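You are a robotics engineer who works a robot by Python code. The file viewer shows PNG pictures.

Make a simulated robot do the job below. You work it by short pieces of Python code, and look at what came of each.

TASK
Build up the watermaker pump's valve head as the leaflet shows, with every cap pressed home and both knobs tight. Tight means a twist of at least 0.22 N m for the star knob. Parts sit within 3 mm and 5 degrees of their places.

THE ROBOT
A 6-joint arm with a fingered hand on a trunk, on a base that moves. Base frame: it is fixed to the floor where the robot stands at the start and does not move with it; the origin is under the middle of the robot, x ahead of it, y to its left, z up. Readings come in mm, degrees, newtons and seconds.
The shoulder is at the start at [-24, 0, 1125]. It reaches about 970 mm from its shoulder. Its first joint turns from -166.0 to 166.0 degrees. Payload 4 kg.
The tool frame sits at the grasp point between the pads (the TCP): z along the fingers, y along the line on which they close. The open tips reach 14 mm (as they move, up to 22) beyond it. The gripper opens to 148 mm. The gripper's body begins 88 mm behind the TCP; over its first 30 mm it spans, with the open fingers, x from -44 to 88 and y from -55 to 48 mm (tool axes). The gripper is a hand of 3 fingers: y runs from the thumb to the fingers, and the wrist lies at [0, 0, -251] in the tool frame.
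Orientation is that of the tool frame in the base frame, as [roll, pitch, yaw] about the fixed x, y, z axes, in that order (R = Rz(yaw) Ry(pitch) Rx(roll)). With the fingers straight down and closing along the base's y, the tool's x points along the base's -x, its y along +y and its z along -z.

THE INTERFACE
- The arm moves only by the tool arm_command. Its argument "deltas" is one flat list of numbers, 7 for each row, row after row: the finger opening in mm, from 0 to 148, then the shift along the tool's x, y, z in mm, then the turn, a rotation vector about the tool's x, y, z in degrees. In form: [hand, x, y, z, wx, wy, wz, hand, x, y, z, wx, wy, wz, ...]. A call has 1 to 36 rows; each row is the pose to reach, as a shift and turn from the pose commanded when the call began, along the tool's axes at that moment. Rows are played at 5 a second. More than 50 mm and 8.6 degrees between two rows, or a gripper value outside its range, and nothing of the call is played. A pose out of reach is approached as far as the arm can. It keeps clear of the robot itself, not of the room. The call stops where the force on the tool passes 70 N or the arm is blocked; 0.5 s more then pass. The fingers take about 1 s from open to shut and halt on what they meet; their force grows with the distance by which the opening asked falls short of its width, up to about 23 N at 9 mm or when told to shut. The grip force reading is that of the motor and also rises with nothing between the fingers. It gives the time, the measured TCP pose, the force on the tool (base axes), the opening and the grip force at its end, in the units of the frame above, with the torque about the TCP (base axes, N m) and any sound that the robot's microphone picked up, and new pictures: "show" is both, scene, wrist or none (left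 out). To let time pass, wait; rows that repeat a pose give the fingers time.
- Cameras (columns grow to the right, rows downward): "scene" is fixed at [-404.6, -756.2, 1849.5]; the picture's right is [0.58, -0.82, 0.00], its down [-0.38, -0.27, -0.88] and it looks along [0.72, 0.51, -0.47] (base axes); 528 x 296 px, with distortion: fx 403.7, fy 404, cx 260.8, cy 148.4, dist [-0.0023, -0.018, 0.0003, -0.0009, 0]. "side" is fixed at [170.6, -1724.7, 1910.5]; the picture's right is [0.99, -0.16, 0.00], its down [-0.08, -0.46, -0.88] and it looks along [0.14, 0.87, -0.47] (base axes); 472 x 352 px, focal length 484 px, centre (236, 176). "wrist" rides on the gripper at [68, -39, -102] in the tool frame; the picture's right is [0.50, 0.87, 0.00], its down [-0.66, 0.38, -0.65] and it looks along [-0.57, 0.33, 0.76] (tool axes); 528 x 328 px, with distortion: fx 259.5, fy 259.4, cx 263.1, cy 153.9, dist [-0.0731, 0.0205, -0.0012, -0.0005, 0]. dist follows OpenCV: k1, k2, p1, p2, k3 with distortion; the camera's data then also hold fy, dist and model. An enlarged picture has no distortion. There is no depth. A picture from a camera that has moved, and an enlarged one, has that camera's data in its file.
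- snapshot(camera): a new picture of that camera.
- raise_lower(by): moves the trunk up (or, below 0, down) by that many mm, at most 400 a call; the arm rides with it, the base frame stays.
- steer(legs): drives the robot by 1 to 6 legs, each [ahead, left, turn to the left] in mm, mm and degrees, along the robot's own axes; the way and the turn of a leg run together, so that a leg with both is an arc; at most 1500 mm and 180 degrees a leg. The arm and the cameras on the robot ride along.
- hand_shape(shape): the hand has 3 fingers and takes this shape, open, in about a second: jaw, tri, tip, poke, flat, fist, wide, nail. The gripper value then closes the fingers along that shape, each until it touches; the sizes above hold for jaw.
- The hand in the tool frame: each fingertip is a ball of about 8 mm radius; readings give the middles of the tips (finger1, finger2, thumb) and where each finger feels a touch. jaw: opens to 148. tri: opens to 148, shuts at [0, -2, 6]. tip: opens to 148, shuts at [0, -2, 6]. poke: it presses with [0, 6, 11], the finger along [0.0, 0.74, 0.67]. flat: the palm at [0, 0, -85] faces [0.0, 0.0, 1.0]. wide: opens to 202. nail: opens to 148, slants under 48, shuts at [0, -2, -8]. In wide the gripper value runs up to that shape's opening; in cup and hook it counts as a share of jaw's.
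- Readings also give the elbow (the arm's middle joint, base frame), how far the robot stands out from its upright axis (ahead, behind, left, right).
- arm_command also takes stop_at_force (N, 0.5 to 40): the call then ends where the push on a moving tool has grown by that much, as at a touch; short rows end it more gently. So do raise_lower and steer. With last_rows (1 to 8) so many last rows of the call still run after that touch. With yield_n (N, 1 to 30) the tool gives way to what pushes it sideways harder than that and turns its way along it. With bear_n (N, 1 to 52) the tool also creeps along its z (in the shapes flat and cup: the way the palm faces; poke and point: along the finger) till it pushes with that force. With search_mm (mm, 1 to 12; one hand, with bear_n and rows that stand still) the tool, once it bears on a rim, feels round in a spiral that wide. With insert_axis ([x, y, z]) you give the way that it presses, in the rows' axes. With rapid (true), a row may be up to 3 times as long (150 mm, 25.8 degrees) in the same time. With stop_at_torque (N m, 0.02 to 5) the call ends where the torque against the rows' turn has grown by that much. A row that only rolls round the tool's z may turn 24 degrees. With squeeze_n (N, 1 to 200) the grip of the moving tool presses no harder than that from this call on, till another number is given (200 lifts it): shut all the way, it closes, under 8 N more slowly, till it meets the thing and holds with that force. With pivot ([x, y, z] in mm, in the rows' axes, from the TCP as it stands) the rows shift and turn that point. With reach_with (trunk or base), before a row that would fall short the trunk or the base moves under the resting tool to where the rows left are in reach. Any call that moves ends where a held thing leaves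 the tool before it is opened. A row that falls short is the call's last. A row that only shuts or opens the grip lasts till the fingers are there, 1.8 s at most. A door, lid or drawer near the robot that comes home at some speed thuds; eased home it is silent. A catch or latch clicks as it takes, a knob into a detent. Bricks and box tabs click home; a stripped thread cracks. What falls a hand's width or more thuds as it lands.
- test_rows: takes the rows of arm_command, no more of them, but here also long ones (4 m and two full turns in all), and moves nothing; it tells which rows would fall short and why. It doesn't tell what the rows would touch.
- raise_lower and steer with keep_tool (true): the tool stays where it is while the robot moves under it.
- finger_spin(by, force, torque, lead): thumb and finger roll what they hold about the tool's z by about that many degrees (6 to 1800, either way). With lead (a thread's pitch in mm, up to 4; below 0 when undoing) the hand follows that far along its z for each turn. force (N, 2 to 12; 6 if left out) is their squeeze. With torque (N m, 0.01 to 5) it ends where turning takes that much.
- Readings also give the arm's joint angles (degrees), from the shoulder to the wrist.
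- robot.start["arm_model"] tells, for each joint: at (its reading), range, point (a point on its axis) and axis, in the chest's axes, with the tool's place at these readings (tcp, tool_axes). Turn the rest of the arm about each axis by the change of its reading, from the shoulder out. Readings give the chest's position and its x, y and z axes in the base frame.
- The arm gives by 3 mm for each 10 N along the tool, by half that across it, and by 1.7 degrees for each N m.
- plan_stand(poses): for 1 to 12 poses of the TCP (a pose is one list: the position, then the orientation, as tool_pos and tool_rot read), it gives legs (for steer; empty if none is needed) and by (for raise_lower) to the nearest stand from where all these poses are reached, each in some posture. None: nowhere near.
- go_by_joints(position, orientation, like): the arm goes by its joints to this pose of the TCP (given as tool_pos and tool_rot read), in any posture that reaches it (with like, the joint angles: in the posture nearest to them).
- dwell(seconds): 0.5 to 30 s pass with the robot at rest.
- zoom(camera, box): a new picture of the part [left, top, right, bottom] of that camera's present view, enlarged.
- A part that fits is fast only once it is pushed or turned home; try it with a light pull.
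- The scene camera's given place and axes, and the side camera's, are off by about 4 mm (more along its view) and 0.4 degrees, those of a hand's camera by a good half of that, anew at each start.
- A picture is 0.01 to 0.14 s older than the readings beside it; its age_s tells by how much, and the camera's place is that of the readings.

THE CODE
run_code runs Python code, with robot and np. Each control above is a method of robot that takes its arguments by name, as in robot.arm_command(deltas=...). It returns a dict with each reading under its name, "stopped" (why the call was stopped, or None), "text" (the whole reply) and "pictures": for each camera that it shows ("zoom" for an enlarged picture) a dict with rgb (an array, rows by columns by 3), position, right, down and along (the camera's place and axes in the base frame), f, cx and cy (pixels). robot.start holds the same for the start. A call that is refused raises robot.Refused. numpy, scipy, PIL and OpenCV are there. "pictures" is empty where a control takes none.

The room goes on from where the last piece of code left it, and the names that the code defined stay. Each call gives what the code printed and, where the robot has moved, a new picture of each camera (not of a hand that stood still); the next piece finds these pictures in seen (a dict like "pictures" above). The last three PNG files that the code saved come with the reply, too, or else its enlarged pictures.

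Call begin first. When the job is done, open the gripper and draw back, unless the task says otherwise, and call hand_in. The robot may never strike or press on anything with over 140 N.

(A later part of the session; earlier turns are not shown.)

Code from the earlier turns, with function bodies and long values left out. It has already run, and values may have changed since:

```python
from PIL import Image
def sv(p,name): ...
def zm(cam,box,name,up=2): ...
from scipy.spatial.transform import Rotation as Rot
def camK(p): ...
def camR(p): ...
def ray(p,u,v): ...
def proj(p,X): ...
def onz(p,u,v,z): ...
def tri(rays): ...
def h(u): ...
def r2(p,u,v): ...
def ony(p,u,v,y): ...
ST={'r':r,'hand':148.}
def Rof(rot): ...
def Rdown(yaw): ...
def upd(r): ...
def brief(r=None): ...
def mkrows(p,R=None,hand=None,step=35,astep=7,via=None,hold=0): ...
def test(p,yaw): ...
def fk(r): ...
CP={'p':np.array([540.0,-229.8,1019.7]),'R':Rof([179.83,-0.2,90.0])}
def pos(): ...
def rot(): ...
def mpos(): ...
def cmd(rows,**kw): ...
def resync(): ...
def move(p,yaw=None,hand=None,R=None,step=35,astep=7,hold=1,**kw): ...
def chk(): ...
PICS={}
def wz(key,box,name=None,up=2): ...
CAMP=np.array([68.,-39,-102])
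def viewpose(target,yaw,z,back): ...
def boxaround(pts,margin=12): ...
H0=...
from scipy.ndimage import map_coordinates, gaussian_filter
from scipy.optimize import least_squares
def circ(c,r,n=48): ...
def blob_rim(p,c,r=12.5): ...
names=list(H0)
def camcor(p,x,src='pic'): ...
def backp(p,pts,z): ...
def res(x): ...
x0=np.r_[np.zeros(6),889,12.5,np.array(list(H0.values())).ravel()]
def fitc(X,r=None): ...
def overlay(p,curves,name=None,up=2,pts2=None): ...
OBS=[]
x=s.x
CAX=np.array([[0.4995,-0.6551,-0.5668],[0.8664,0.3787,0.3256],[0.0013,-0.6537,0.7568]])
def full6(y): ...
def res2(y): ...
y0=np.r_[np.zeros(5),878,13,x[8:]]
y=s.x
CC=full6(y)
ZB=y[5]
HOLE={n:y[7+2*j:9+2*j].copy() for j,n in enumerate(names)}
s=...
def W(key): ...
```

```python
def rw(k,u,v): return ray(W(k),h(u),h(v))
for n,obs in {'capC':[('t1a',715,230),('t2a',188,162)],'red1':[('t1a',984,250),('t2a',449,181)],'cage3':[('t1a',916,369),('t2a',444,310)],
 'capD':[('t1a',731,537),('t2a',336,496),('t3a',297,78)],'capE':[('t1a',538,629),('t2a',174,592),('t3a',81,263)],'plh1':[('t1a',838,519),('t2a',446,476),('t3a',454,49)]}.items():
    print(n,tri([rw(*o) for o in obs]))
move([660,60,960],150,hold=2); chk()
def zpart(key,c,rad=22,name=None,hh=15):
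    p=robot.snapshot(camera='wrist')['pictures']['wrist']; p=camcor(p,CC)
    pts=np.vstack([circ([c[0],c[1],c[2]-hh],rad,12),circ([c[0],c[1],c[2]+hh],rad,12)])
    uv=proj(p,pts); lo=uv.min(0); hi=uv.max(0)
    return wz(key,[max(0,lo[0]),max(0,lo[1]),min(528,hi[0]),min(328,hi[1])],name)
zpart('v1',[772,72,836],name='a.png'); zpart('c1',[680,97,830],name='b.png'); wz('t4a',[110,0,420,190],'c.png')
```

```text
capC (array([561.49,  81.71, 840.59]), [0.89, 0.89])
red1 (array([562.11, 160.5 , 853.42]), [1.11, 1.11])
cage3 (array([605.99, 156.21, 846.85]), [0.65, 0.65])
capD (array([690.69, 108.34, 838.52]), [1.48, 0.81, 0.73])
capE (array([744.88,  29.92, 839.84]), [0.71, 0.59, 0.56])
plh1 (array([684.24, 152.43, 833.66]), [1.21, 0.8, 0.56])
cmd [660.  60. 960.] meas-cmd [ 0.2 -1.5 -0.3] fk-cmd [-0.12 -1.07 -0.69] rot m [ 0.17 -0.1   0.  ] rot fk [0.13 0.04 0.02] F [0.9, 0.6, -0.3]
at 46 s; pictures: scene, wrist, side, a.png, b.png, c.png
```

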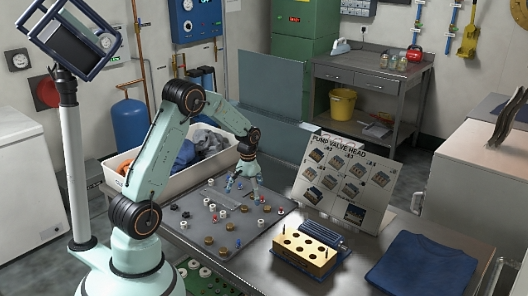

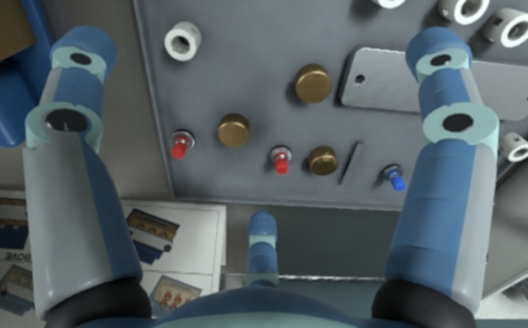

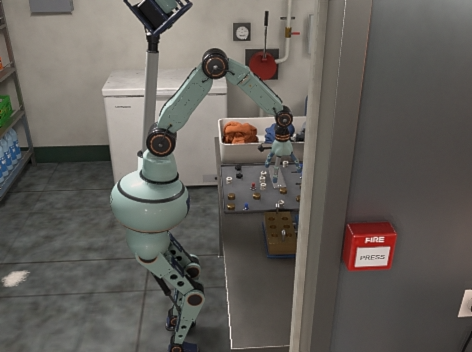

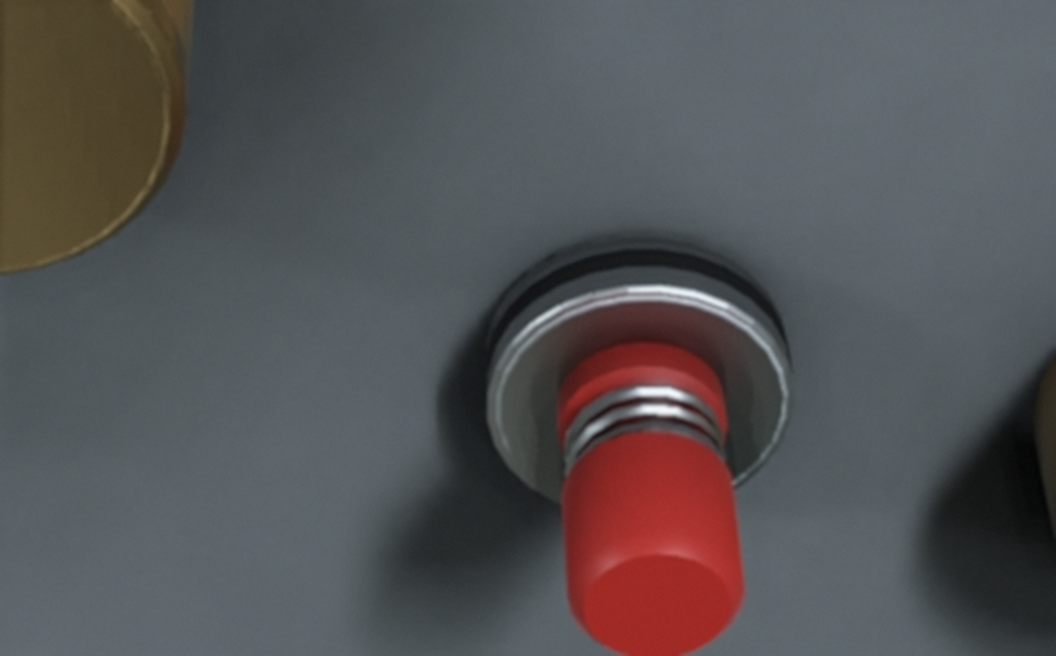

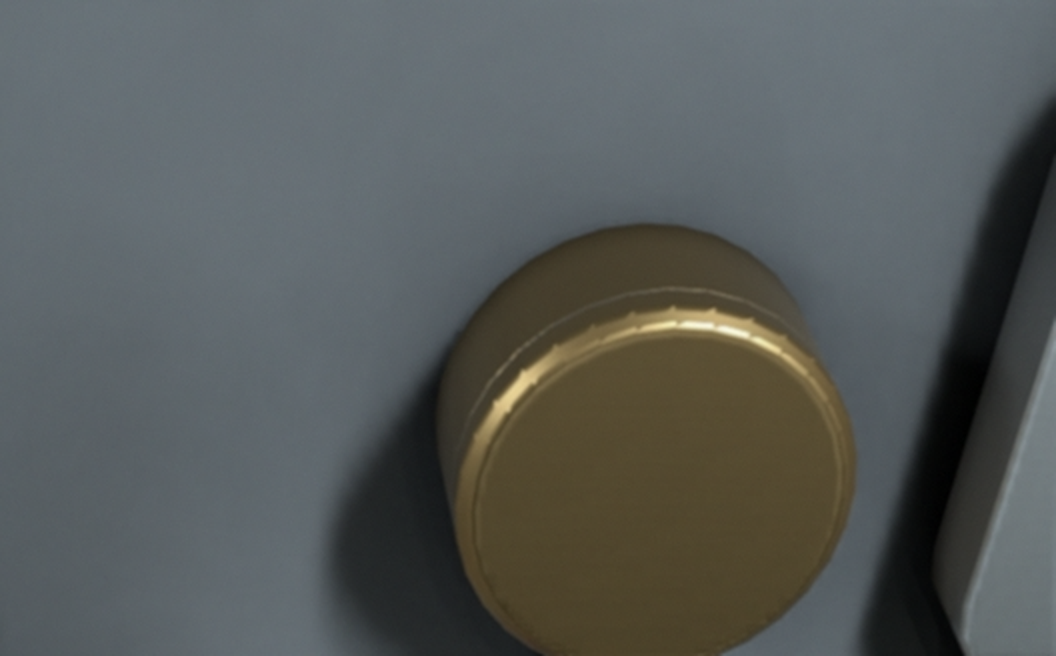

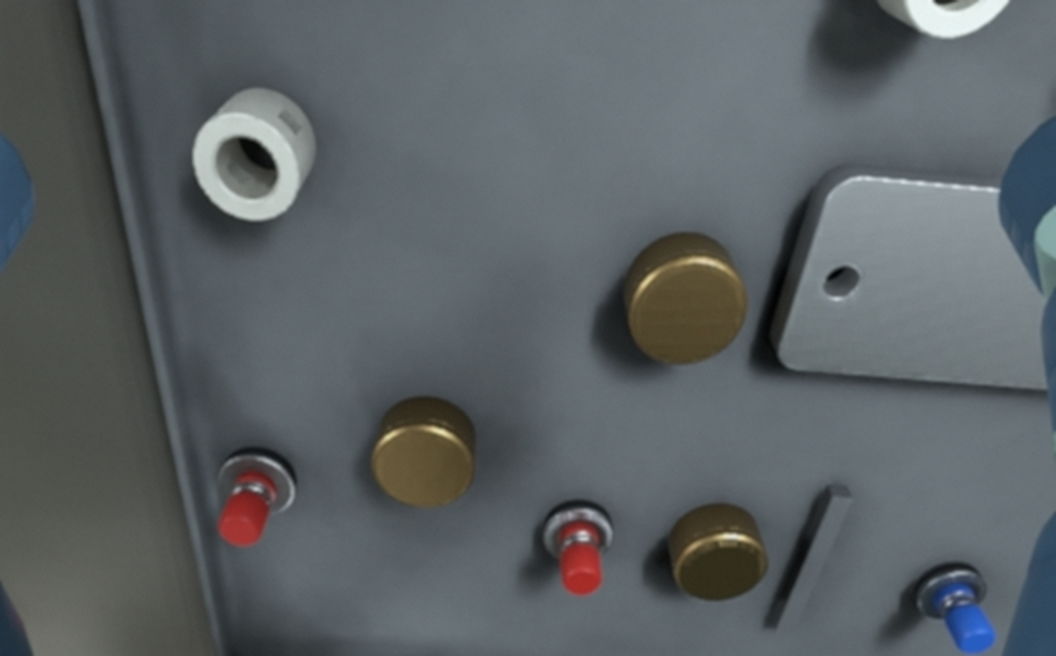

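```python
def bz(k,u,v,z): return onz(W(k),h(u),h(v),z)
print('red3',tri([rw('t3a',260,391),rw('v1',658,607)]))
print('capD',tri([rw('t3a',297,78),rw('c1',660,500),rw('t2a',336,496),rw('t1a',731,537)]))
print('cage2',tri([rw('t1a',447,464),rw('t4a',246,166)]))
print('red2',tri([rw('t2a',42,637),rw('t4a',240,529)]))
print('blue2',tri([rw('t3a',679,464),rw('t4a',974,636)]))
print('stem d',np.linalg.norm(bz('v1',566,590,852)-bz('v1',744,590,852)),'disc d',np.linalg.norm(bz('v1',487,400,828)-bz('v1',791,395,828)))
print('cap d',np.linalg.norm(bz('c1',455,510,838)-bz('c1',856,470,838)))
print('cage d',np.linalg.norm(bz('t4a',193,160,847)-bz('t4a',300,172,847)),np.linalg.norm(bz('t4a',215,163,847)-bz('t4a',278,170,847)))
c=bz('v1',658,607,853)
overlay(W('v1'),[circ([c[0],c[1],853],5.5),circ([c[0],c[1],828],12),circ([c[0],c[1],822],12)],'a.png')
c=bz('c1',660,500,839.5)
overlay(W('c1'),[circ([c[0],c[1],839.5],14),circ([c[0],c[1],822],15)],'b.png')
```

```text
red3 (array([784.65,  82.93, 853.65]), [0.14, 0.14])
capD (array([690.49, 108.61, 839.04]), [0.85, 0.74, 0.81, 1.5])
cage2 (array([647.96,  -6.19, 846.1 ]), [0.69, 0.69])
red2 (array([764.43, -32.17, 848.68]), [0.19, 0.19])
blue2 (array([816.92, 231.16, 849.31]), [0.81, 0.81])
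stem d 14.115615401519243 disc d 25.618709377089704
cap d 33.72018889729166
cage d 25.727804968528538 15.155071220876938
at 46 s; pictures: a.png, b.png
```

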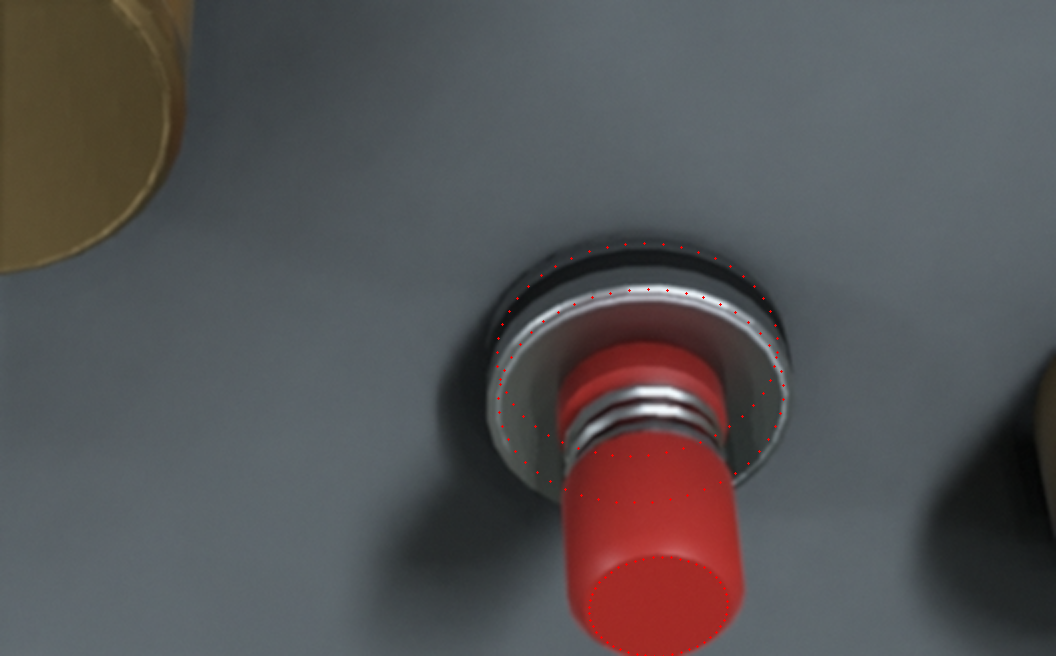

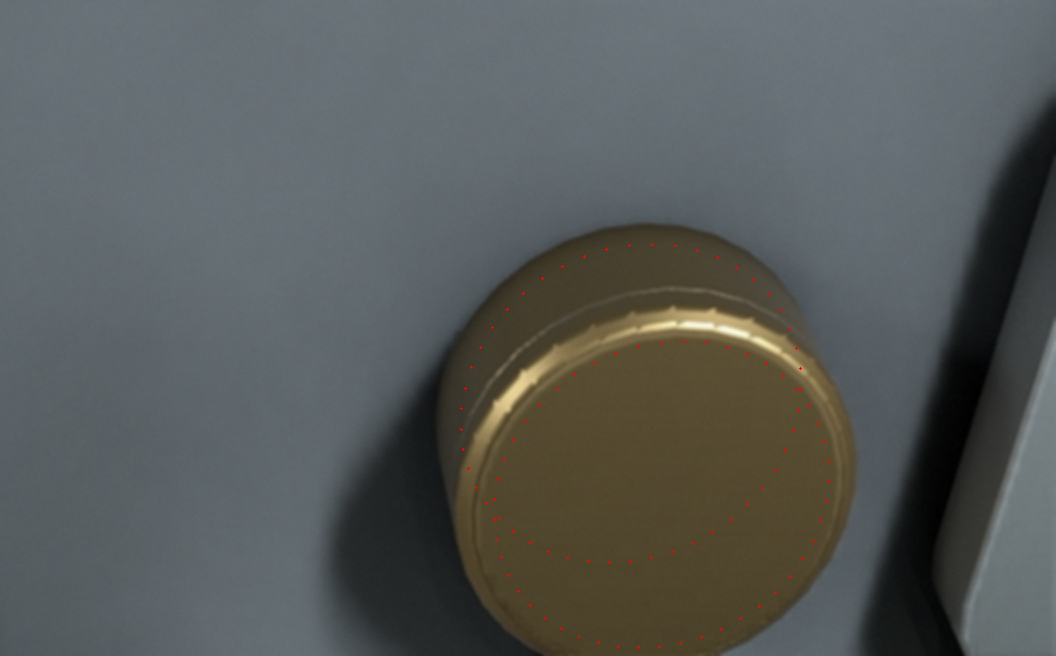

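```python
move([560,160,960],90,hold=2); chk()
ims=[]
for sh in ('jaw','tip','nail'):
    r=upd(robot.hand_shape(shape=sh)); print(sh,r['fingertips'],r['opening'])
    for o in (60,34,25,14):
        r=cmd([[o,0,0,0,0,0,0]]*5); print('  ',o,r['fingertips'],r['opening'],r['grip_force'])
        if o==25:
            p=robot.snapshot(camera='side')['pictures']['side']; uv=proj(p,pos()+[0,0,50])[0]
            z=robot.zoom(camera='side',box=[int(uv[0]-28),int(uv[1]-21),int(uv[0]+28),int(uv[1]+21)])['pictures']['zoom']['rgb']
            w=robot.snapshot(camera='wrist')['pictures']['wrist']['rgb']
            ims.append(np.hstack([z[:328],w]))
Image.fromarray(np.vstack(ims).astype(np.uint8)).save('a.png')
```

```text
cmd [560. 160. 960.] meas-cmd [-0.6 -1.  -0.4] fk-cmd [ 1.  -1.2  0.3] rot m [0.  0.2 0. ] rot fk [0.03 0.13 0.21] F [0.6, -0.6, 0.0]
jaw [[70.8, 41.0, 6.4], [-71.6, 41.1, 5.9], [-0.3, -82.2, 6.1]] 148.1
   60 [[32.2, 18.5, 6.0], [-32.8, 19.1, 5.9], [-0.9, -37.7, 5.9]] 61.0 0.1
   34 [[20.8, 12.2, 6.1], [-21.0, 11.7, 5.8], [-0.8, -25.0, 5.9]] 33.4 0.2
   25 [[18.2, 10.2, 5.9], [-16.6, 9.9, 5.5], [-0.1, -20.7, 5.7]] 25.1 0.0
   14 [[12.9, 7.4, 6.0], [-13.0, 6.9, 5.9], [0.3, -15.0, 6.1]] 13.4 0.1
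tip [[69.5, 40.2, 7.2], [-69.8, 40.1, 7.5], [-0.4, -80.8, 6.5]] 139.0
   60 [[32.6, 19.4, 4.8], [-31.6, 18.1, 6.0], [0.3, -37.5, 5.0]] 59.9 0.2
   34 [[21.4, 12.8, 6.0], [-21.0, 12.2, 6.2], [0.4, -24.5, 6.1]] 34.3 0.0
   25 [[16.9, 10.7, 6.3], [-18.1, 10.5, 7.0], [1.1, -19.7, 5.5]] 24.3 0.1
   14 [[13.3, 6.7, 5.7], [-14.3, 7.5, 6.0], [0.0, -14.1, 6.2]] 14.7 0.1
nail [[69.8, 40.5, 7.3], [-68.6, 39.5, 6.5], [-0.7, -81.1, 6.5]] 142.8
   60 [[33.1, 18.7, -0.8], [-33.5, 18.8, -0.9], [0.3, -38.3, -1.0]] 59.8 0.0
   34 [[22.4, 13.4, -7.5], [-22.2, 12.1, -7.3], [0.2, -24.9, -8.2]] 33.0 0.0
   25 [[18.8, 10.3, -7.8], [-18.6, 10.5, -8.7], [0.9, -20.1, -8.3]] 24.2 0.1
   14 [[12.7, 6.8, -8.6], [-12.9, 6.9, -8.4], [0.7, -15.0, -8.7]] 13.1 0.1
at 74 s; pictures: scene, wrist, side, a.png
```

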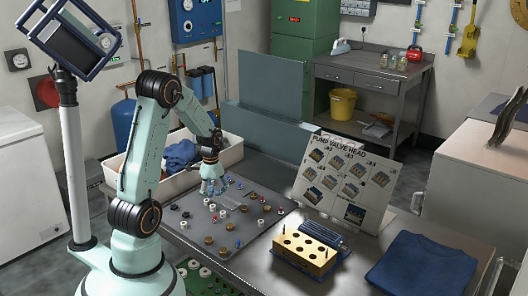

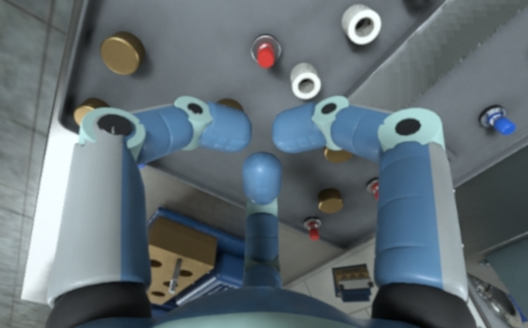

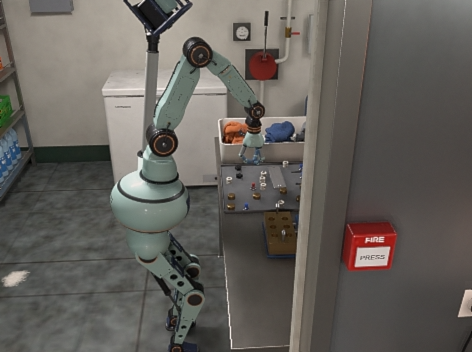

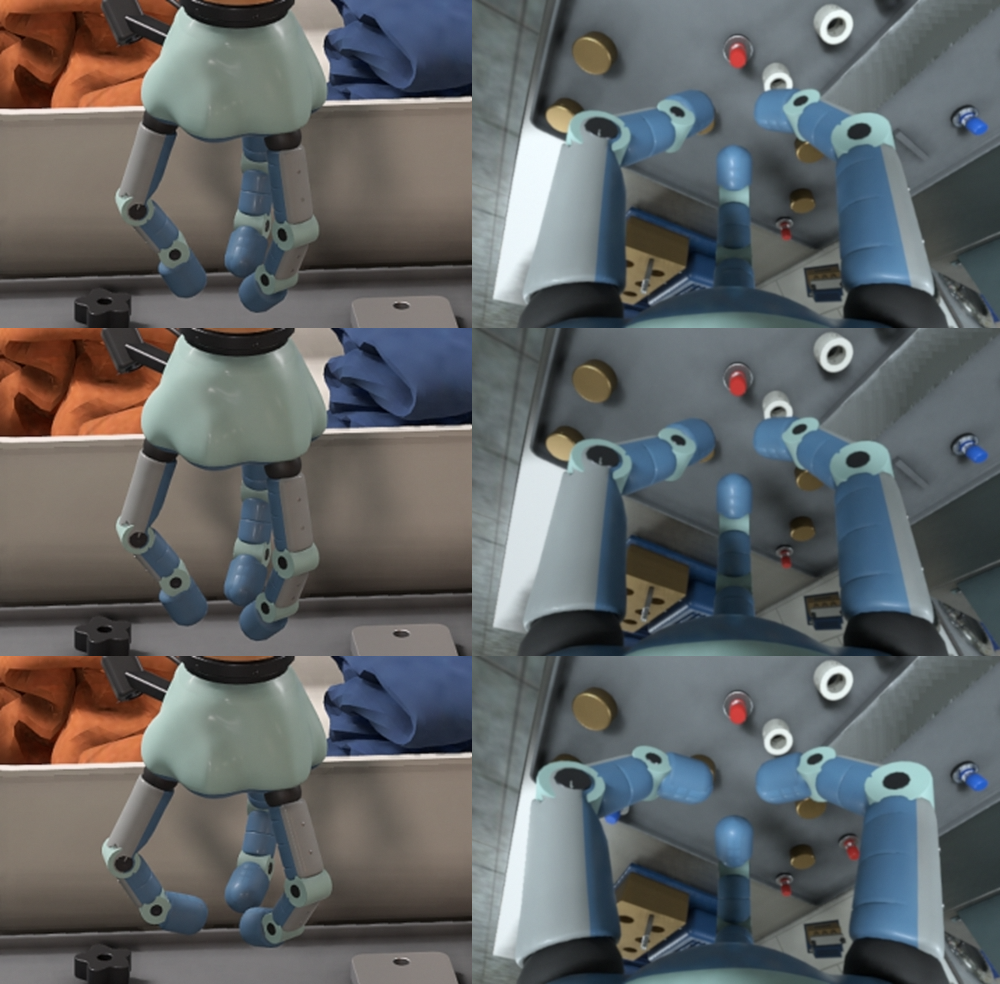

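```python
overlay(W('b1'),[circ([*HOLE[n],z],13.1) for n in names for z in (ZB-20,)],'a.png')
r=upd(robot.hand_shape(shape='tip'))
move([562,160.5,900],90,hand=36,hold=4); chk()
wz('h1',[190,30,340,150],'b.png')
```

```text
cmd [562.  160.5 900. ] meas-cmd [ 0.4 -1.2  0.8] fk-cmd [-0.4  -1.68 -0.12] rot m [ 0.2  0.2 -0.1] rot fk [0.09 0.14 0.11] F [0.0, 0.3, 0.4]
at 77 s; pictures: scene, wrist, side, a.png, b.png
```

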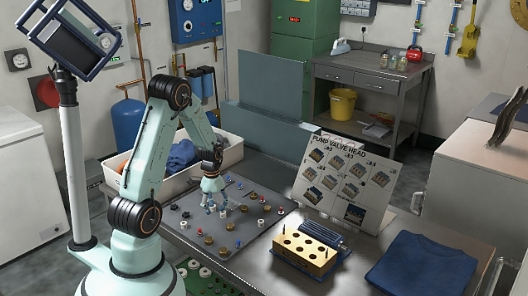

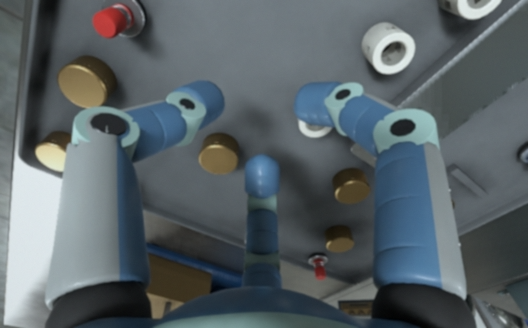

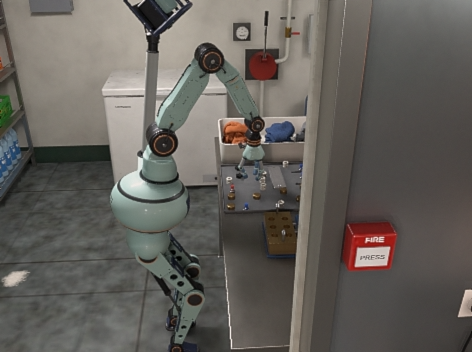

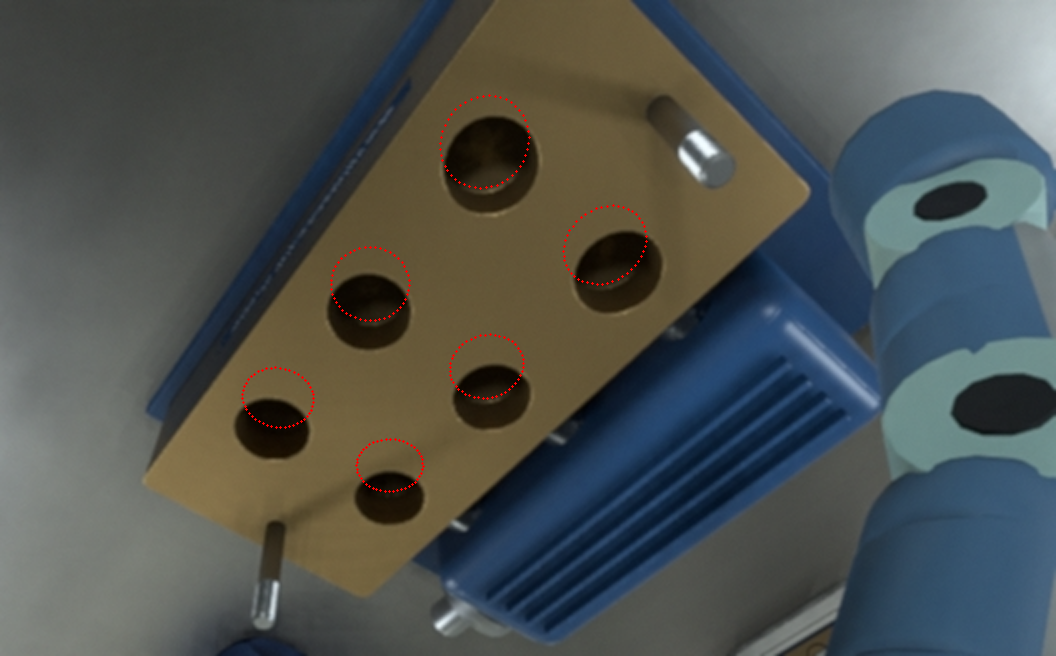

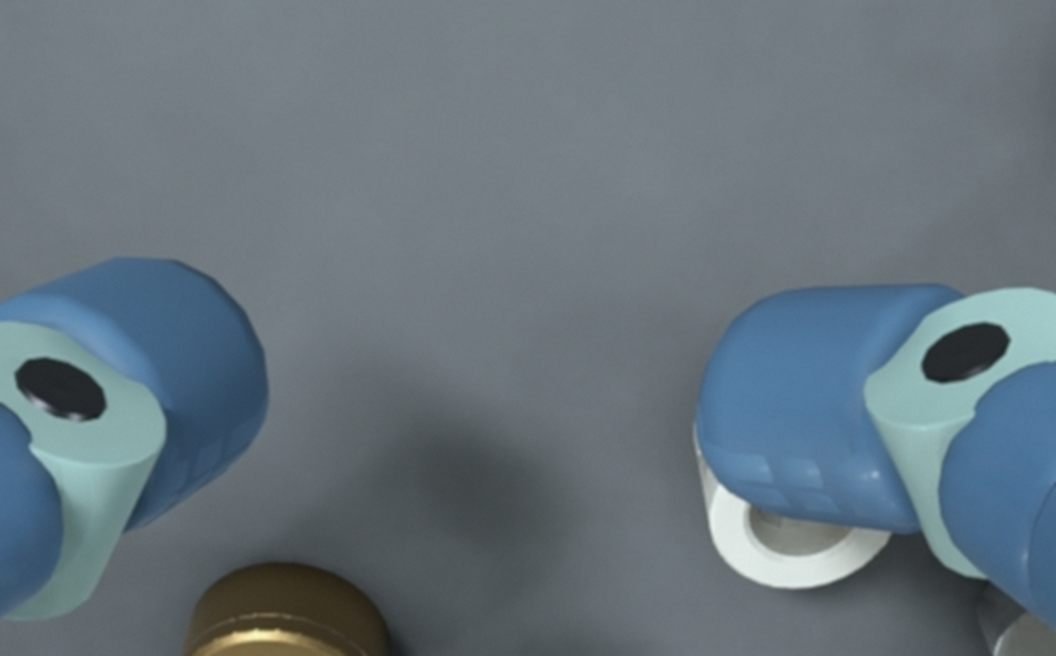

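```python
print(ST['r']['text'])
p=zm('side',[210,150,310,225],'a.png'); p2=zm('scene',[150,170,300,265],'b.png')
wz('h2',[20,0,260,150],'c.png')
```

```text
time_s: 76.8
tool_pos: [562.4, 159.3, 900.8]
tool_rot: [-179.8, -0.2, 89.9]
ft_force: [0.0, 0.3, 0.4]
mean force: [-0.1, 0.12, -0.12]
moment: [-0.01, -0.02, -0.02]
opening: 49.1
grip_force: 0.2
shape: tip
fingertips: [[25.1, 15.0, 6.8], [-24.4, 13.8, 5.3], [0.3, -38.3, 6.5]]
joint angles: [-7.4, 19.7, 0.0, 125.6, -1.9, 27.3, 9.0]
elbow: [370.8, 131.0, 1439.9]
joints allow a turn about the tool's z of: [160.0, -180.0]
trunk travel left (down, up): [-275.0, 42.0]
robot x, y, heading: [196.0, 109.1, 0.1]
stands out: [421.0, 278.0, 353.0, 260.0]
chest position: [139.0, 107.6, 1129.2]
chest axes: [[0.9912, 0.0014, -0.1322], [-0.0014, 1.0, 0.0], [0.1322, 0.0002, 0.9912]]
at 77 s; pictures: a.png, b.png, c.png
```

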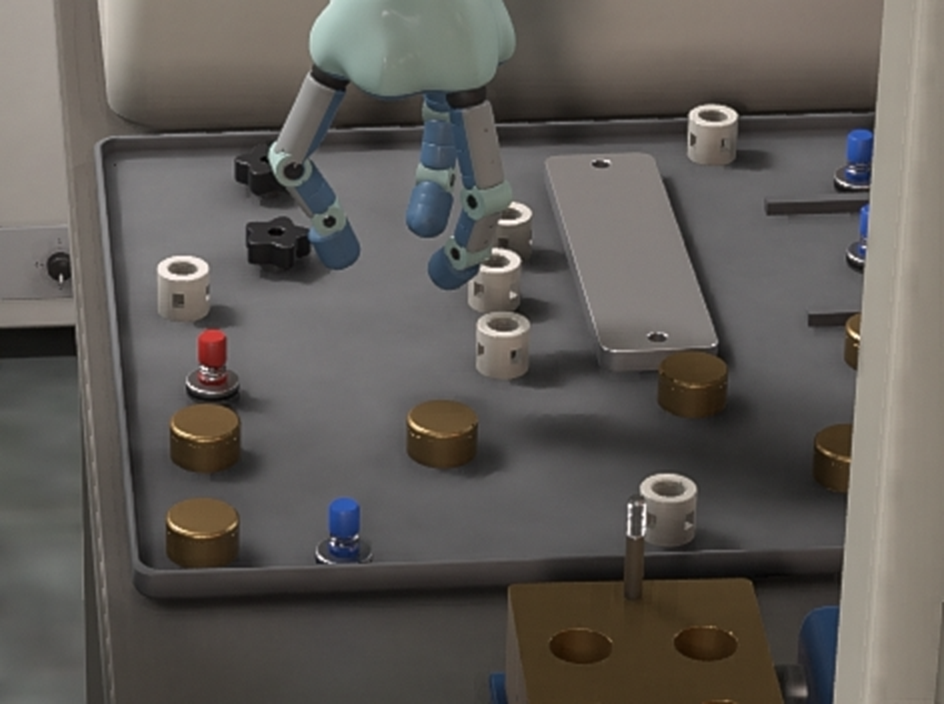

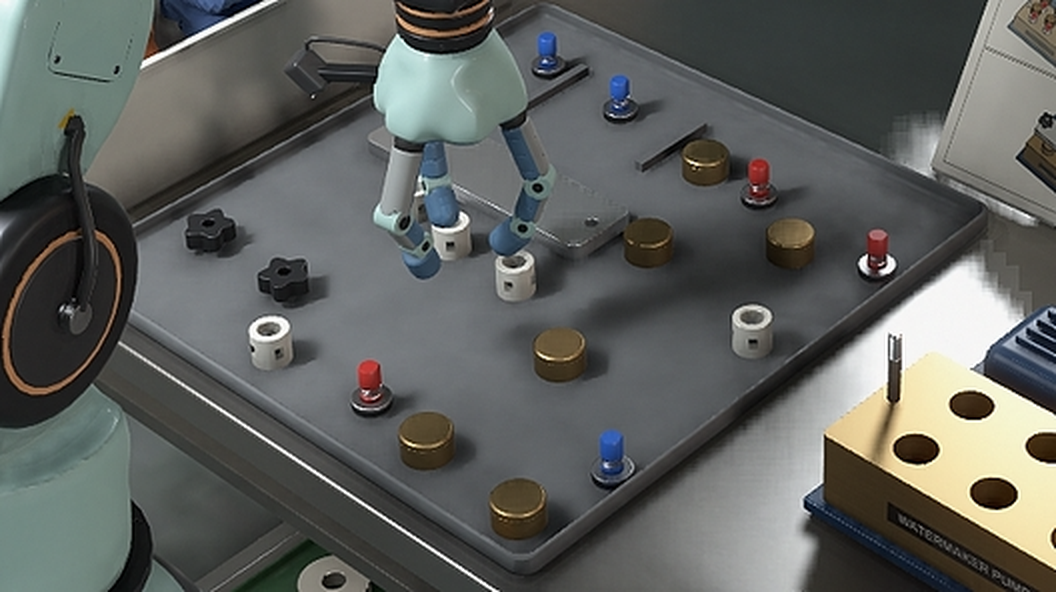

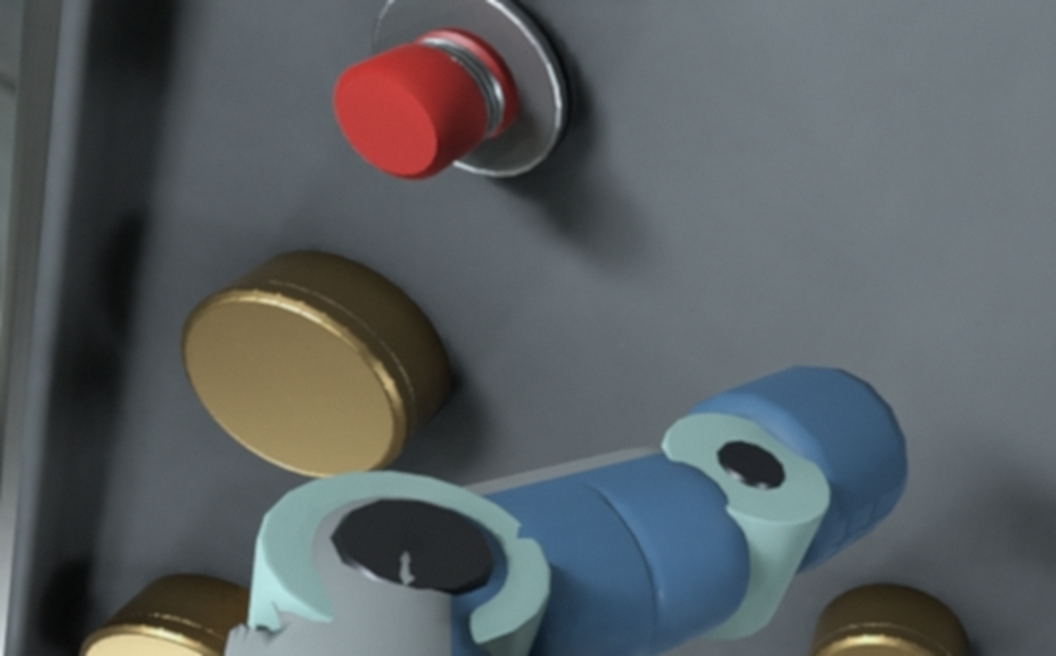

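```python
def grip(o,n=2,**kw): return cmd([[o,0,0,0,0,0,0]]*n,**kw)
r=grip(16); print(r['fingertips'])
move([555,160,850],90); chk()
r=cmd([[16,0,0,k,0,0,0] for k in np.arange(2,26,2)],stop_at_force=2.5); print(r['text']); chk()
p=wz('tmp',None); print(p['position']-p['mR']@CAMP)
r=upd(robot.dwell(seconds=1)); brief(); print(fk(r)[0])
```

```text
[[13.9, 7.0, 5.9], [-13.0, 8.1, 6.4], [0.0, -15.1, 6.7]]
cmd [555. 160. 850.] meas-cmd [-0.7 -0.9 -0.2] fk-cmd [-0.8  -0.65 -0.45] rot m [ 0.2  0.2 -0.1] rot fk [0.05 0.32 0.17] F [0.0, -0.9, 0.1]
time_s: 81.3
tool_pos: [555.5, 160.2, 838.9]
tool_rot: [-179.9, -0.2, 89.9]
ft_force: [0.6, 0.3, 1.6]
moment: [0.03, 0.0, -0.02]
opening: 16.3
grip_force: 0.1
shape: tip
fingertips: [[13.9, 7.0, 5.9], [-14.3, 7.9, 6.2], [0.4, -17.0, 5.9]]
touch: [[11.9, 7.9, 14.6], -, -]
joint angles: [-7.4, 28.1, 0.0, 126.7, -2.8, 17.8, 10.0]
elbow: [414.7, 135.5, 1408.4]
joints allow a turn about the tool's z of: [160.0, -180.0]
trunk travel left (down, up): [-275.0, 42.0]
robot x, y, heading: [196.0, 109.1, 0.1]
stands out: [413.0, 278.0, 353.0, 260.0]
chest position: [138.9, 107.6, 1129.2]
chest axes: [[0.9912, 0.0014, -0.1322], [-0.0014, 1.0, 0.0], [0.1322, 0.0002, 0.9912]]
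stopped in row 8: the force on the tool changed by as much as was asked; the commanded pose now lies on the row's line, as far along as the tool got
cmd [555.5 160.2 838.9] meas-cmd [0. 0. 0.] fk-cmd [-0.69 -1.13 -0.01] rot m [0. 0. 0.] rot fk [-0.09  0.03  0.19] F [0.6, 0.3, 1.6]
[554.9  160.09 839.  ]
t 82.3 pos [555.2, 159.9, 838.6] rot [-179.8, -0.1, 90.1] F [-0.2, -0.2, 1.1] M [-0.04, -0.01, -0.01] open 16.9 grip 0.0 stopped None {'mean force': [0.4, 0.39, 1.26], 'touch': [None, [-11.6, 9.0, 14.6], None]}
[554.32 159.59 838.9 ]
at 82 s; pictures: scene, wrist, side
```

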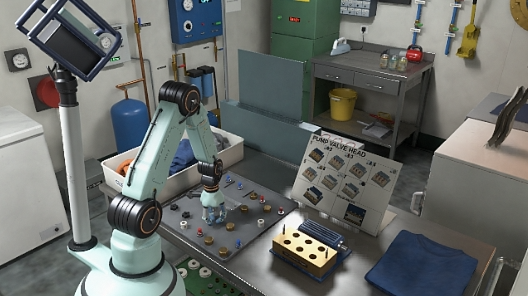

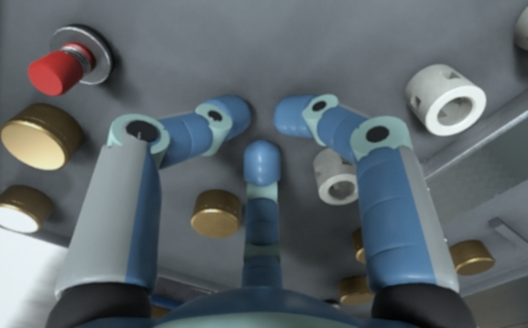

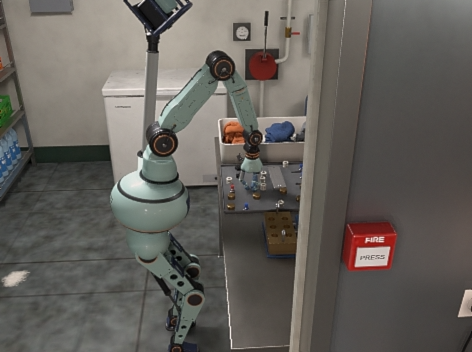

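```python
def tp(p):
    Rt=camR(p)@CAX.T; u,s_,vt=np.linalg.svd(Rt); Rt=u@vt
    return np.array(p['position'],float)-Rt@CAMP,Rt
def snap(): return robot.snapshot(camera='wrist')['pictures']['wrist']
def est():
    return tp(snap())
def resync():
    a,Ra=est(); b,Rb=fk(ST['r'])
    CP['p']=a; CP['R']=Rot.from_matrix([Ra,Rof(ST['r']['tool_rot'])]).mean().as_matrix()
resync()
move([555,160,930],90,hand=16)
mid=(HOLE['fl']+HOLE['fm']+HOLE['bl']+HOLE['bm'])/4
move([540,0,990],90); move([*mid,990],90); chk()
r=grip(4)
move([*mid,905],90); chk(); print(est()[0])
r=cmd([[4,0,0,k,0,0,0] for k in np.arange(2,20,1.5)],stop_at_force=2.5); brief(); print(r['fingertips'],est()[0],fk(r)[0])
r=upd(robot.dwell(seconds=1)); brief(); print(r['fingertips'],est()[0],fk(r)[0])
```

```text
cmd [ 590.67 -211.68  990.  ] meas-cmd [-1.37 -0.12  0.3 ] fk-cmd [-1.56 -0.75 -0.02] rot m [ 0.2  0.2 -0.3] rot fk [ 0.21  0.08 -0.38] F [-0.7, -0.2, 0.2]
cmd [ 590.67 -211.68  905.  ] meas-cmd [-1.87  0.68 -1.1 ] fk-cmd [-2.67 -0.02 -1.04] rot m [ 0.1  0.2 -0.3] rot fk [ 0.14  0.14 -0.39] F [-0.3, 0.0, -0.8]
[ 588.74 -209.87  904.61]
t 92.6 pos [589.6, -212.2, 897.0] rot [-179.8, -0.1, 89.7] F [0.4, 0.0, -0.2] M [-0.03, 0.0, -0.02] open 5.5 grip 0.0 stopped stopped in row 8: the force on the tool changed by as much as was asked; the commanded pose now lies on the row's line, as far along as the tool got {"joints allow a turn about the tool's z of": [210.0, -130.0], 'stopped in row 8': "the force on the tool changed by as much as was asked; the commanded pose now lies on the row's line, as far along as the tool got"}
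[[8.5, 4.7, 6.7], [-8.3, 4.2, 4.7], [0.0, -10.0, 6.1]] [ 589.23 -211.28  896.14] [ 588.79 -212.05  896.54]
t 93.6 pos [589.6, -212.2, 897.0] rot [-179.8, -0.1, 89.7] F [0.0, 1.0, -0.3] M [0.01, -0.01, 0.0] open 5.5 grip 0.1 stopped None {'mean force': [0.26, -0.17, 0.36]}
[[8.5, 4.7, 6.7], [-8.3, 4.2, 4.7], [0.0, -10.0, 6.1]] [ 589.23 -211.38  896.14] [ 588.89 -212.05  896.54]
at 94 s; pictures: scene, wrist, side
```

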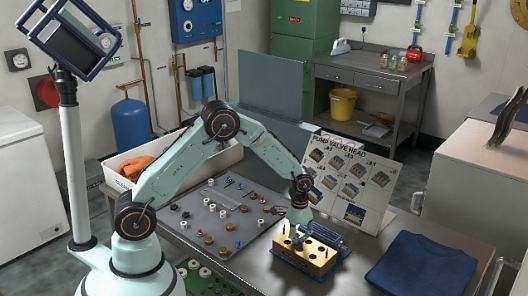

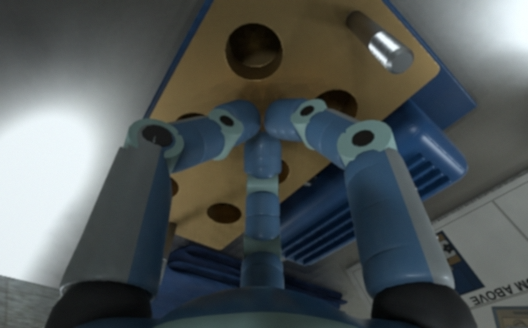

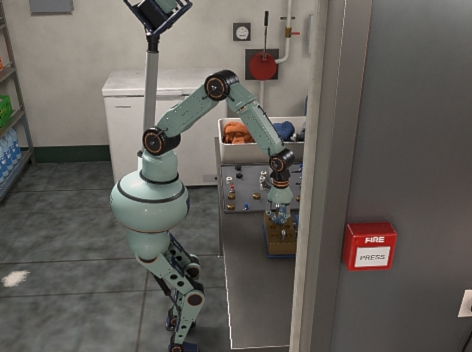

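```python
for i in range(6):
    r=cmd([[4,0,0,0.6,0,0,0]]*5); print(r['tool_pos'],est()[0],fk(r)[0],r.get('mean force'),r.get('touch'))
    if r.get('mean force',[0,0,0])[2]>3: break
p=wz('z1',[200,10,310,90],'a.png')
```

```text
[589.5, -212.2, 897.4] [ 589.12 -211.28  896.64] [ 588.42 -211.67  896.66] [-0.13, -0.28, 2.84] [[6.7, 5.7, 15.3], None, [-1.6, -10.4, 14.9]]
[589.7, -212.0, 897.2] [ 589.31 -211.11  896.43] [ 589.02 -211.68  896.64] [0.19, 0.58, 3.34] [[7.2, 4.1, 14.7], None, [-1.1, -11.4, 15.3]]
at 96 s; pictures: scene, wrist, side, a.png
```

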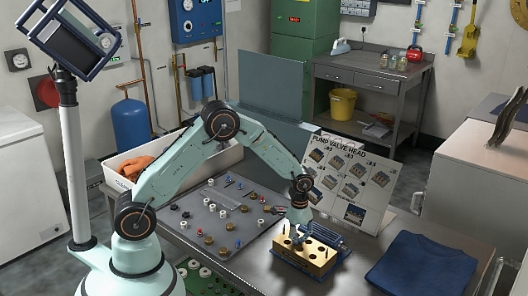

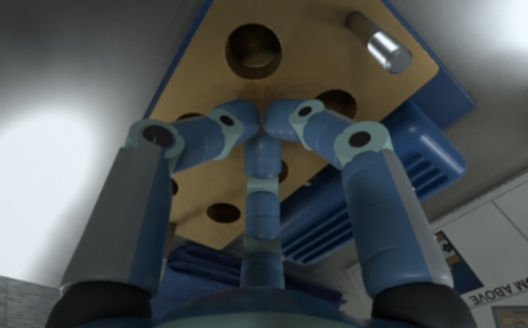

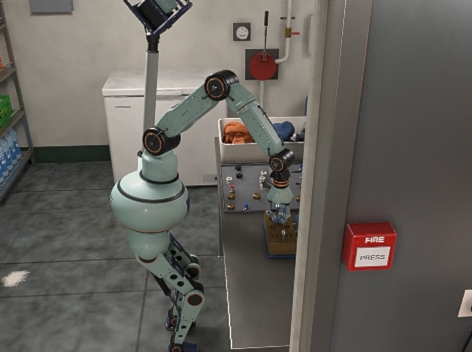

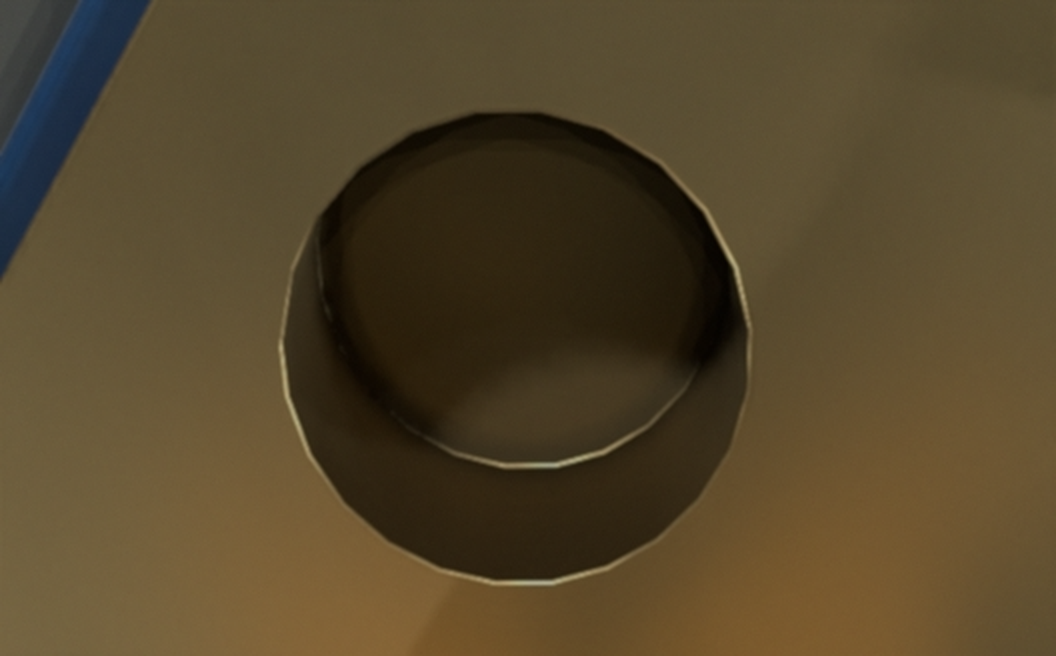

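```python
ZB=881.7; ZT=824.4
move(pos()+[0,0,30],hold=1); resync()
move([*mid,965],90); r=grip(148)
keys=['z1']
for i,(yaw,z,xy) in enumerate([(90,965,[575,-225]),(170,965,[575,-250]),(10,965,[600,-230])]):
    move([*xy,z],yaw,hold=2); chk()
    wz('n%d'%i,[125,0,400,200]); keys.append('n%d'%i)
CC=np.r_[CAX.T@np.array([1.55,-0.43,-3.9]),CC[3:]]
for k in keys:
    for j,n in enumerate(names):
        if k=='z1' and n!='fl': continue
        pts=blob_rim(W(k),[*HOLE[n],ZB],13.1)
        if pts is not None:
            X=backp(W(k),pts,ZB); f=fitc(X); e=np.std(np.linalg.norm(X[:,:2]-f[:2],axis=1))
            print(k,n,f-[*HOLE[n],0],round(e,2))
            if e<0.2 and abs(f[2]-13.1)<0.6: OBS.append((k,j,pts))
KS=sorted({o[0] for o in OBS})
def res4(y):
    out=[]; c=np.r_[CAX.T@y[:3],y[3:6]]
    cams={k:camcor(camcor(PICS[k],c),y[19+6*i:25+6*i]) for i,k in enumerate(KS)}
    for k,j,pts in OBS:
        X=backp(cams[k],pts,ZB); out.append((np.linalg.norm(X[:,:2]-y[7+2*j:9+2*j],axis=1)-y[6])/0.5)
    out.append(y[:3]/3); out.append(y[3:6]/0.3)
    out.append((y[19:].reshape(-1,6)/[.4,.4,.4,.05,.05,.05]).ravel())
    return np.concatenate(out)
y0=np.r_[1.55,-.43,-3.9,CC[3:],13.1,np.array([HOLE[n] for n in names]).ravel(),np.zeros(6*len(KS))]
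s=least_squares(res4,y0); y=s.x; print(y[:7],y[7:19].reshape(-1,2)); print(y[19:].reshape(-1,6))
cov=np.linalg.inv(s.jac.T@s.jac); print(np.sqrt(np.diag(cov))[:9])
```

```text
cmd [ 575. -225.  965.] meas-cmd [-0.5  0.  -1.7] fk-cmd [-1.12  0.5  -1.48] rot m [-0.3 -0.4  0.3] rot fk [-0.33 -0.23  0.12] F [-0.3, 0.4, -0.2]
cmd [ 575. -250.  965.] meas-cmd [ 1.1  1.1 -1.9] fk-cmd [ 0.92  1.31 -1.18] rot m [-0.21 -0.06  0.3 ] rot fk [-0.16  0.09  0.26] F [-0.2, 0.1, -0.1]
cmd [ 600. -230.  965.] meas-cmd [ 0.4  2.2 -0.9] fk-cmd [ 0.67  0.96 -0.5 ] rot m [-0.2  -0.04  0.2 ] rot fk [-0.23 -0.11  0.27] F [-0.4, 0.6, 0.0]
z1 fl [-0.41 -0.3  13.4 ] 0.04
n0 bl [-0.61 -0.38 13.13] 0.1
n0 bm [-0.76 -0.17 13.06] 0.11
n0 br [-0.81 -0.11 13.01] 0.11
n0 fl [-0.48 -0.51 13.1 ] 0.09
n0 fm [-0.62 -0.22 13.14] 0.11
n0 fr [-0.7  -0.17 13.07] 0.09
n1 bl [-0.05 -0.33 13.22] 0.14
n1 bm [-0.28 -0.35 13.24] 0.12
n1 br [-0.45 -0.43 13.23] 0.1
n1 fl [-0.47 -0.33 13.23] 0.14
n1 fm [-0.51 -0.22 13.29] 0.12
n1 fr [-0.6  -0.27 13.26] 0.08
n2 bl [ 0.29  0.63 13.23] 0.09
n2 bm [ 0.39  0.93 13.13] 0.16
n2 br [ 0.43  1.19 13.11] 0.15
n2 fl [ 0.47  0.54 13.18] 0.1
n2 fm [ 0.66  0.86 13.06] 0.14
n2 fr [ 0.72  1.1  13.  ] 0.17
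[ 0.29  0.54 -1.22 -0.07  0.13  0.08 12.99] [[ 619.82 -187.85]
 [ 612.88 -243.16]
 [ 605.95 -298.48]
 [ 568.5  -181.44]
 [ 561.57 -236.74]
 [ 554.63 -292.07]]
[[ 0.19 -0.1   0.04  0.01  0.02  0.01]
 [-0.3  -0.22  0.31  0.02 -0.03 -0.  ]
 [-0.41 -0.08  0.49  0.02 -0.01 -0.05]
 [ 0.21 -0.31 -0.67  0.01  0.01  0.  ]
 [ 0.02 -0.18 -0.21  0.    0.02 -0.02]
 [-0.59  0.14  0.51 -0.01 -0.04 -0.01]
 [ 0.32 -0.04  0.65 -0.    0.02  0.06]
 [ 0.01 -0.24 -0.44  0.03 -0.03  0.03]
 [ 0.31  0.13 -0.68 -0.02  0.02 -0.01]
 [-0.11 -0.01  0.17  0.02  0.02 -0.05]
 [ 0.28  0.74 -0.47 -0.06 -0.    0.04]
 [ 0.09  0.18  0.3  -0.01  0.    0.  ]]
[0.55 0.52 0.89 0.05 0.16 0.19 0.06 0.33 0.31]
at 109 s; pictures: scene, wrist, side, 151_zoom.png, 153_zoom.png, 155_zoom.png
```

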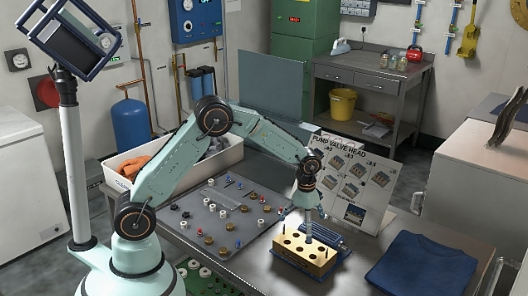

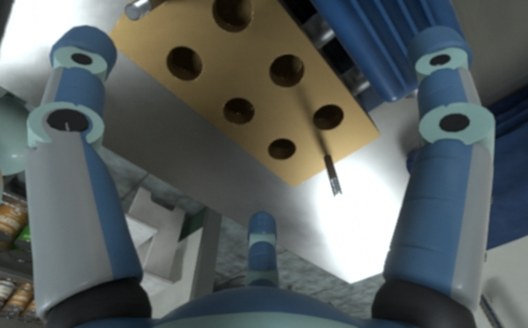

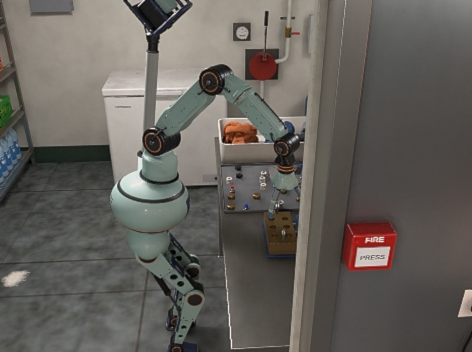

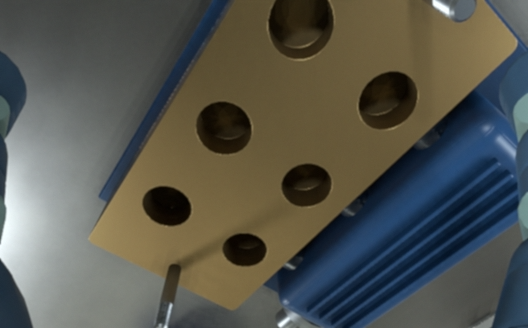

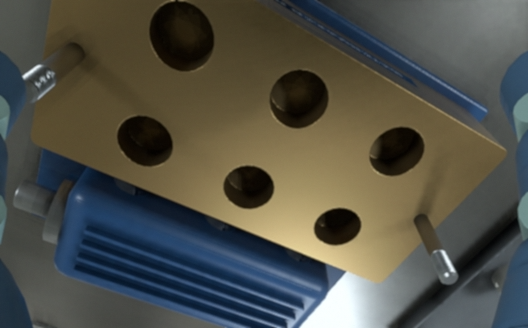

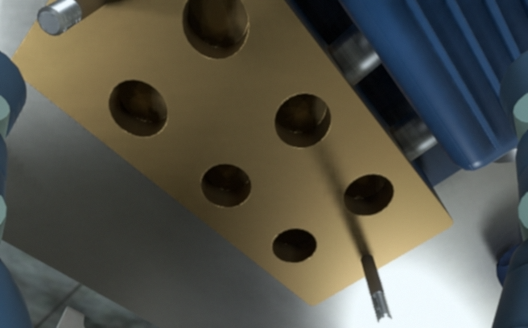

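```python
GRID=np.array([[26,56],[26,0],[26,-56],[-26,56],[-26,0],[-26,-56]],float)
def holes(b):
    a=np.radians(b[2]); return b[:2]+GRID@np.array([[np.cos(a),np.sin(a)],[-np.sin(a),np.cos(a)]])
def res5(y):
    out=[]; c=np.r_[CAX.T@y[:3],y[3:6]]; Hh=holes(y[7:10])
    cams={k:camcor(camcor(PICS[k],c),y[10+6*i:16+6*i]) for i,k in enumerate(KS)}
    for k,j,pts in OBS:
        X=backp(cams[k],pts,ZB); out.append((np.linalg.norm(X[:,:2]-Hh[j],axis=1)-y[6])/0.5)
    out.append(y[:3]/3); out.append(y[3:6]/0.3)
    out.append((y[10:].reshape(-1,6)/[.4,.4,.4,.05,.05,.05]).ravel())
    return np.concatenate(out)
s=least_squares(res5,np.r_[y[:7],587.2,-240,-7,np.zeros(6*len(KS))]); y5=s.x; print(y5[:10],holes(y5[7:10]))
cov=np.linalg.inv(s.jac.T@s.jac); print(np.sqrt(np.diag(cov))[:10])
CC=np.r_[CAX.T@y5[:3],y5[3:6]]; BLK=y5[7:10].copy(); HOLE=dict(zip(names,holes(BLK)))
# bore depth from close view
p=W('z1'); print(fitc(backp(p,[o[2] for o in OBS if o[0]=='z1'][0],ZB)))
c=fitc(backp(p,[o[2] for o in OBS if o[0]=='z1'][0],ZB))
for z in np.arange(860,870,1.): print(z,np.linalg.norm(bz('z1',530,466,z)[:2]-c[:2]).round(2),end='; ')
```

```text
[   0.82    0.3    -2.2    -0.08    0.11    0.1    13.06  587.26 -239.94   -7.16] [[ 620.04 -187.61]
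 [ 613.05 -243.18]
 [ 606.07 -298.74]
 [ 568.44 -181.13]
 [ 561.46 -236.69]
 [ 554.48 -292.26]]
[0.31 0.47 0.18 0.05 0.16 0.19 0.01 0.14 0.14 0.25]
[ 568.15 -180.98   13.21]
860.0 14.78; 861.0 14.38; 862.0 13.98; 863.0 13.57; 864.0 13.17; 865.0 12.77; 866.0 12.36; 867.0 11.96; 868.0 11.56; 869.0 11.15;
at 109 s; pictures: none, as the robot has not moved
```

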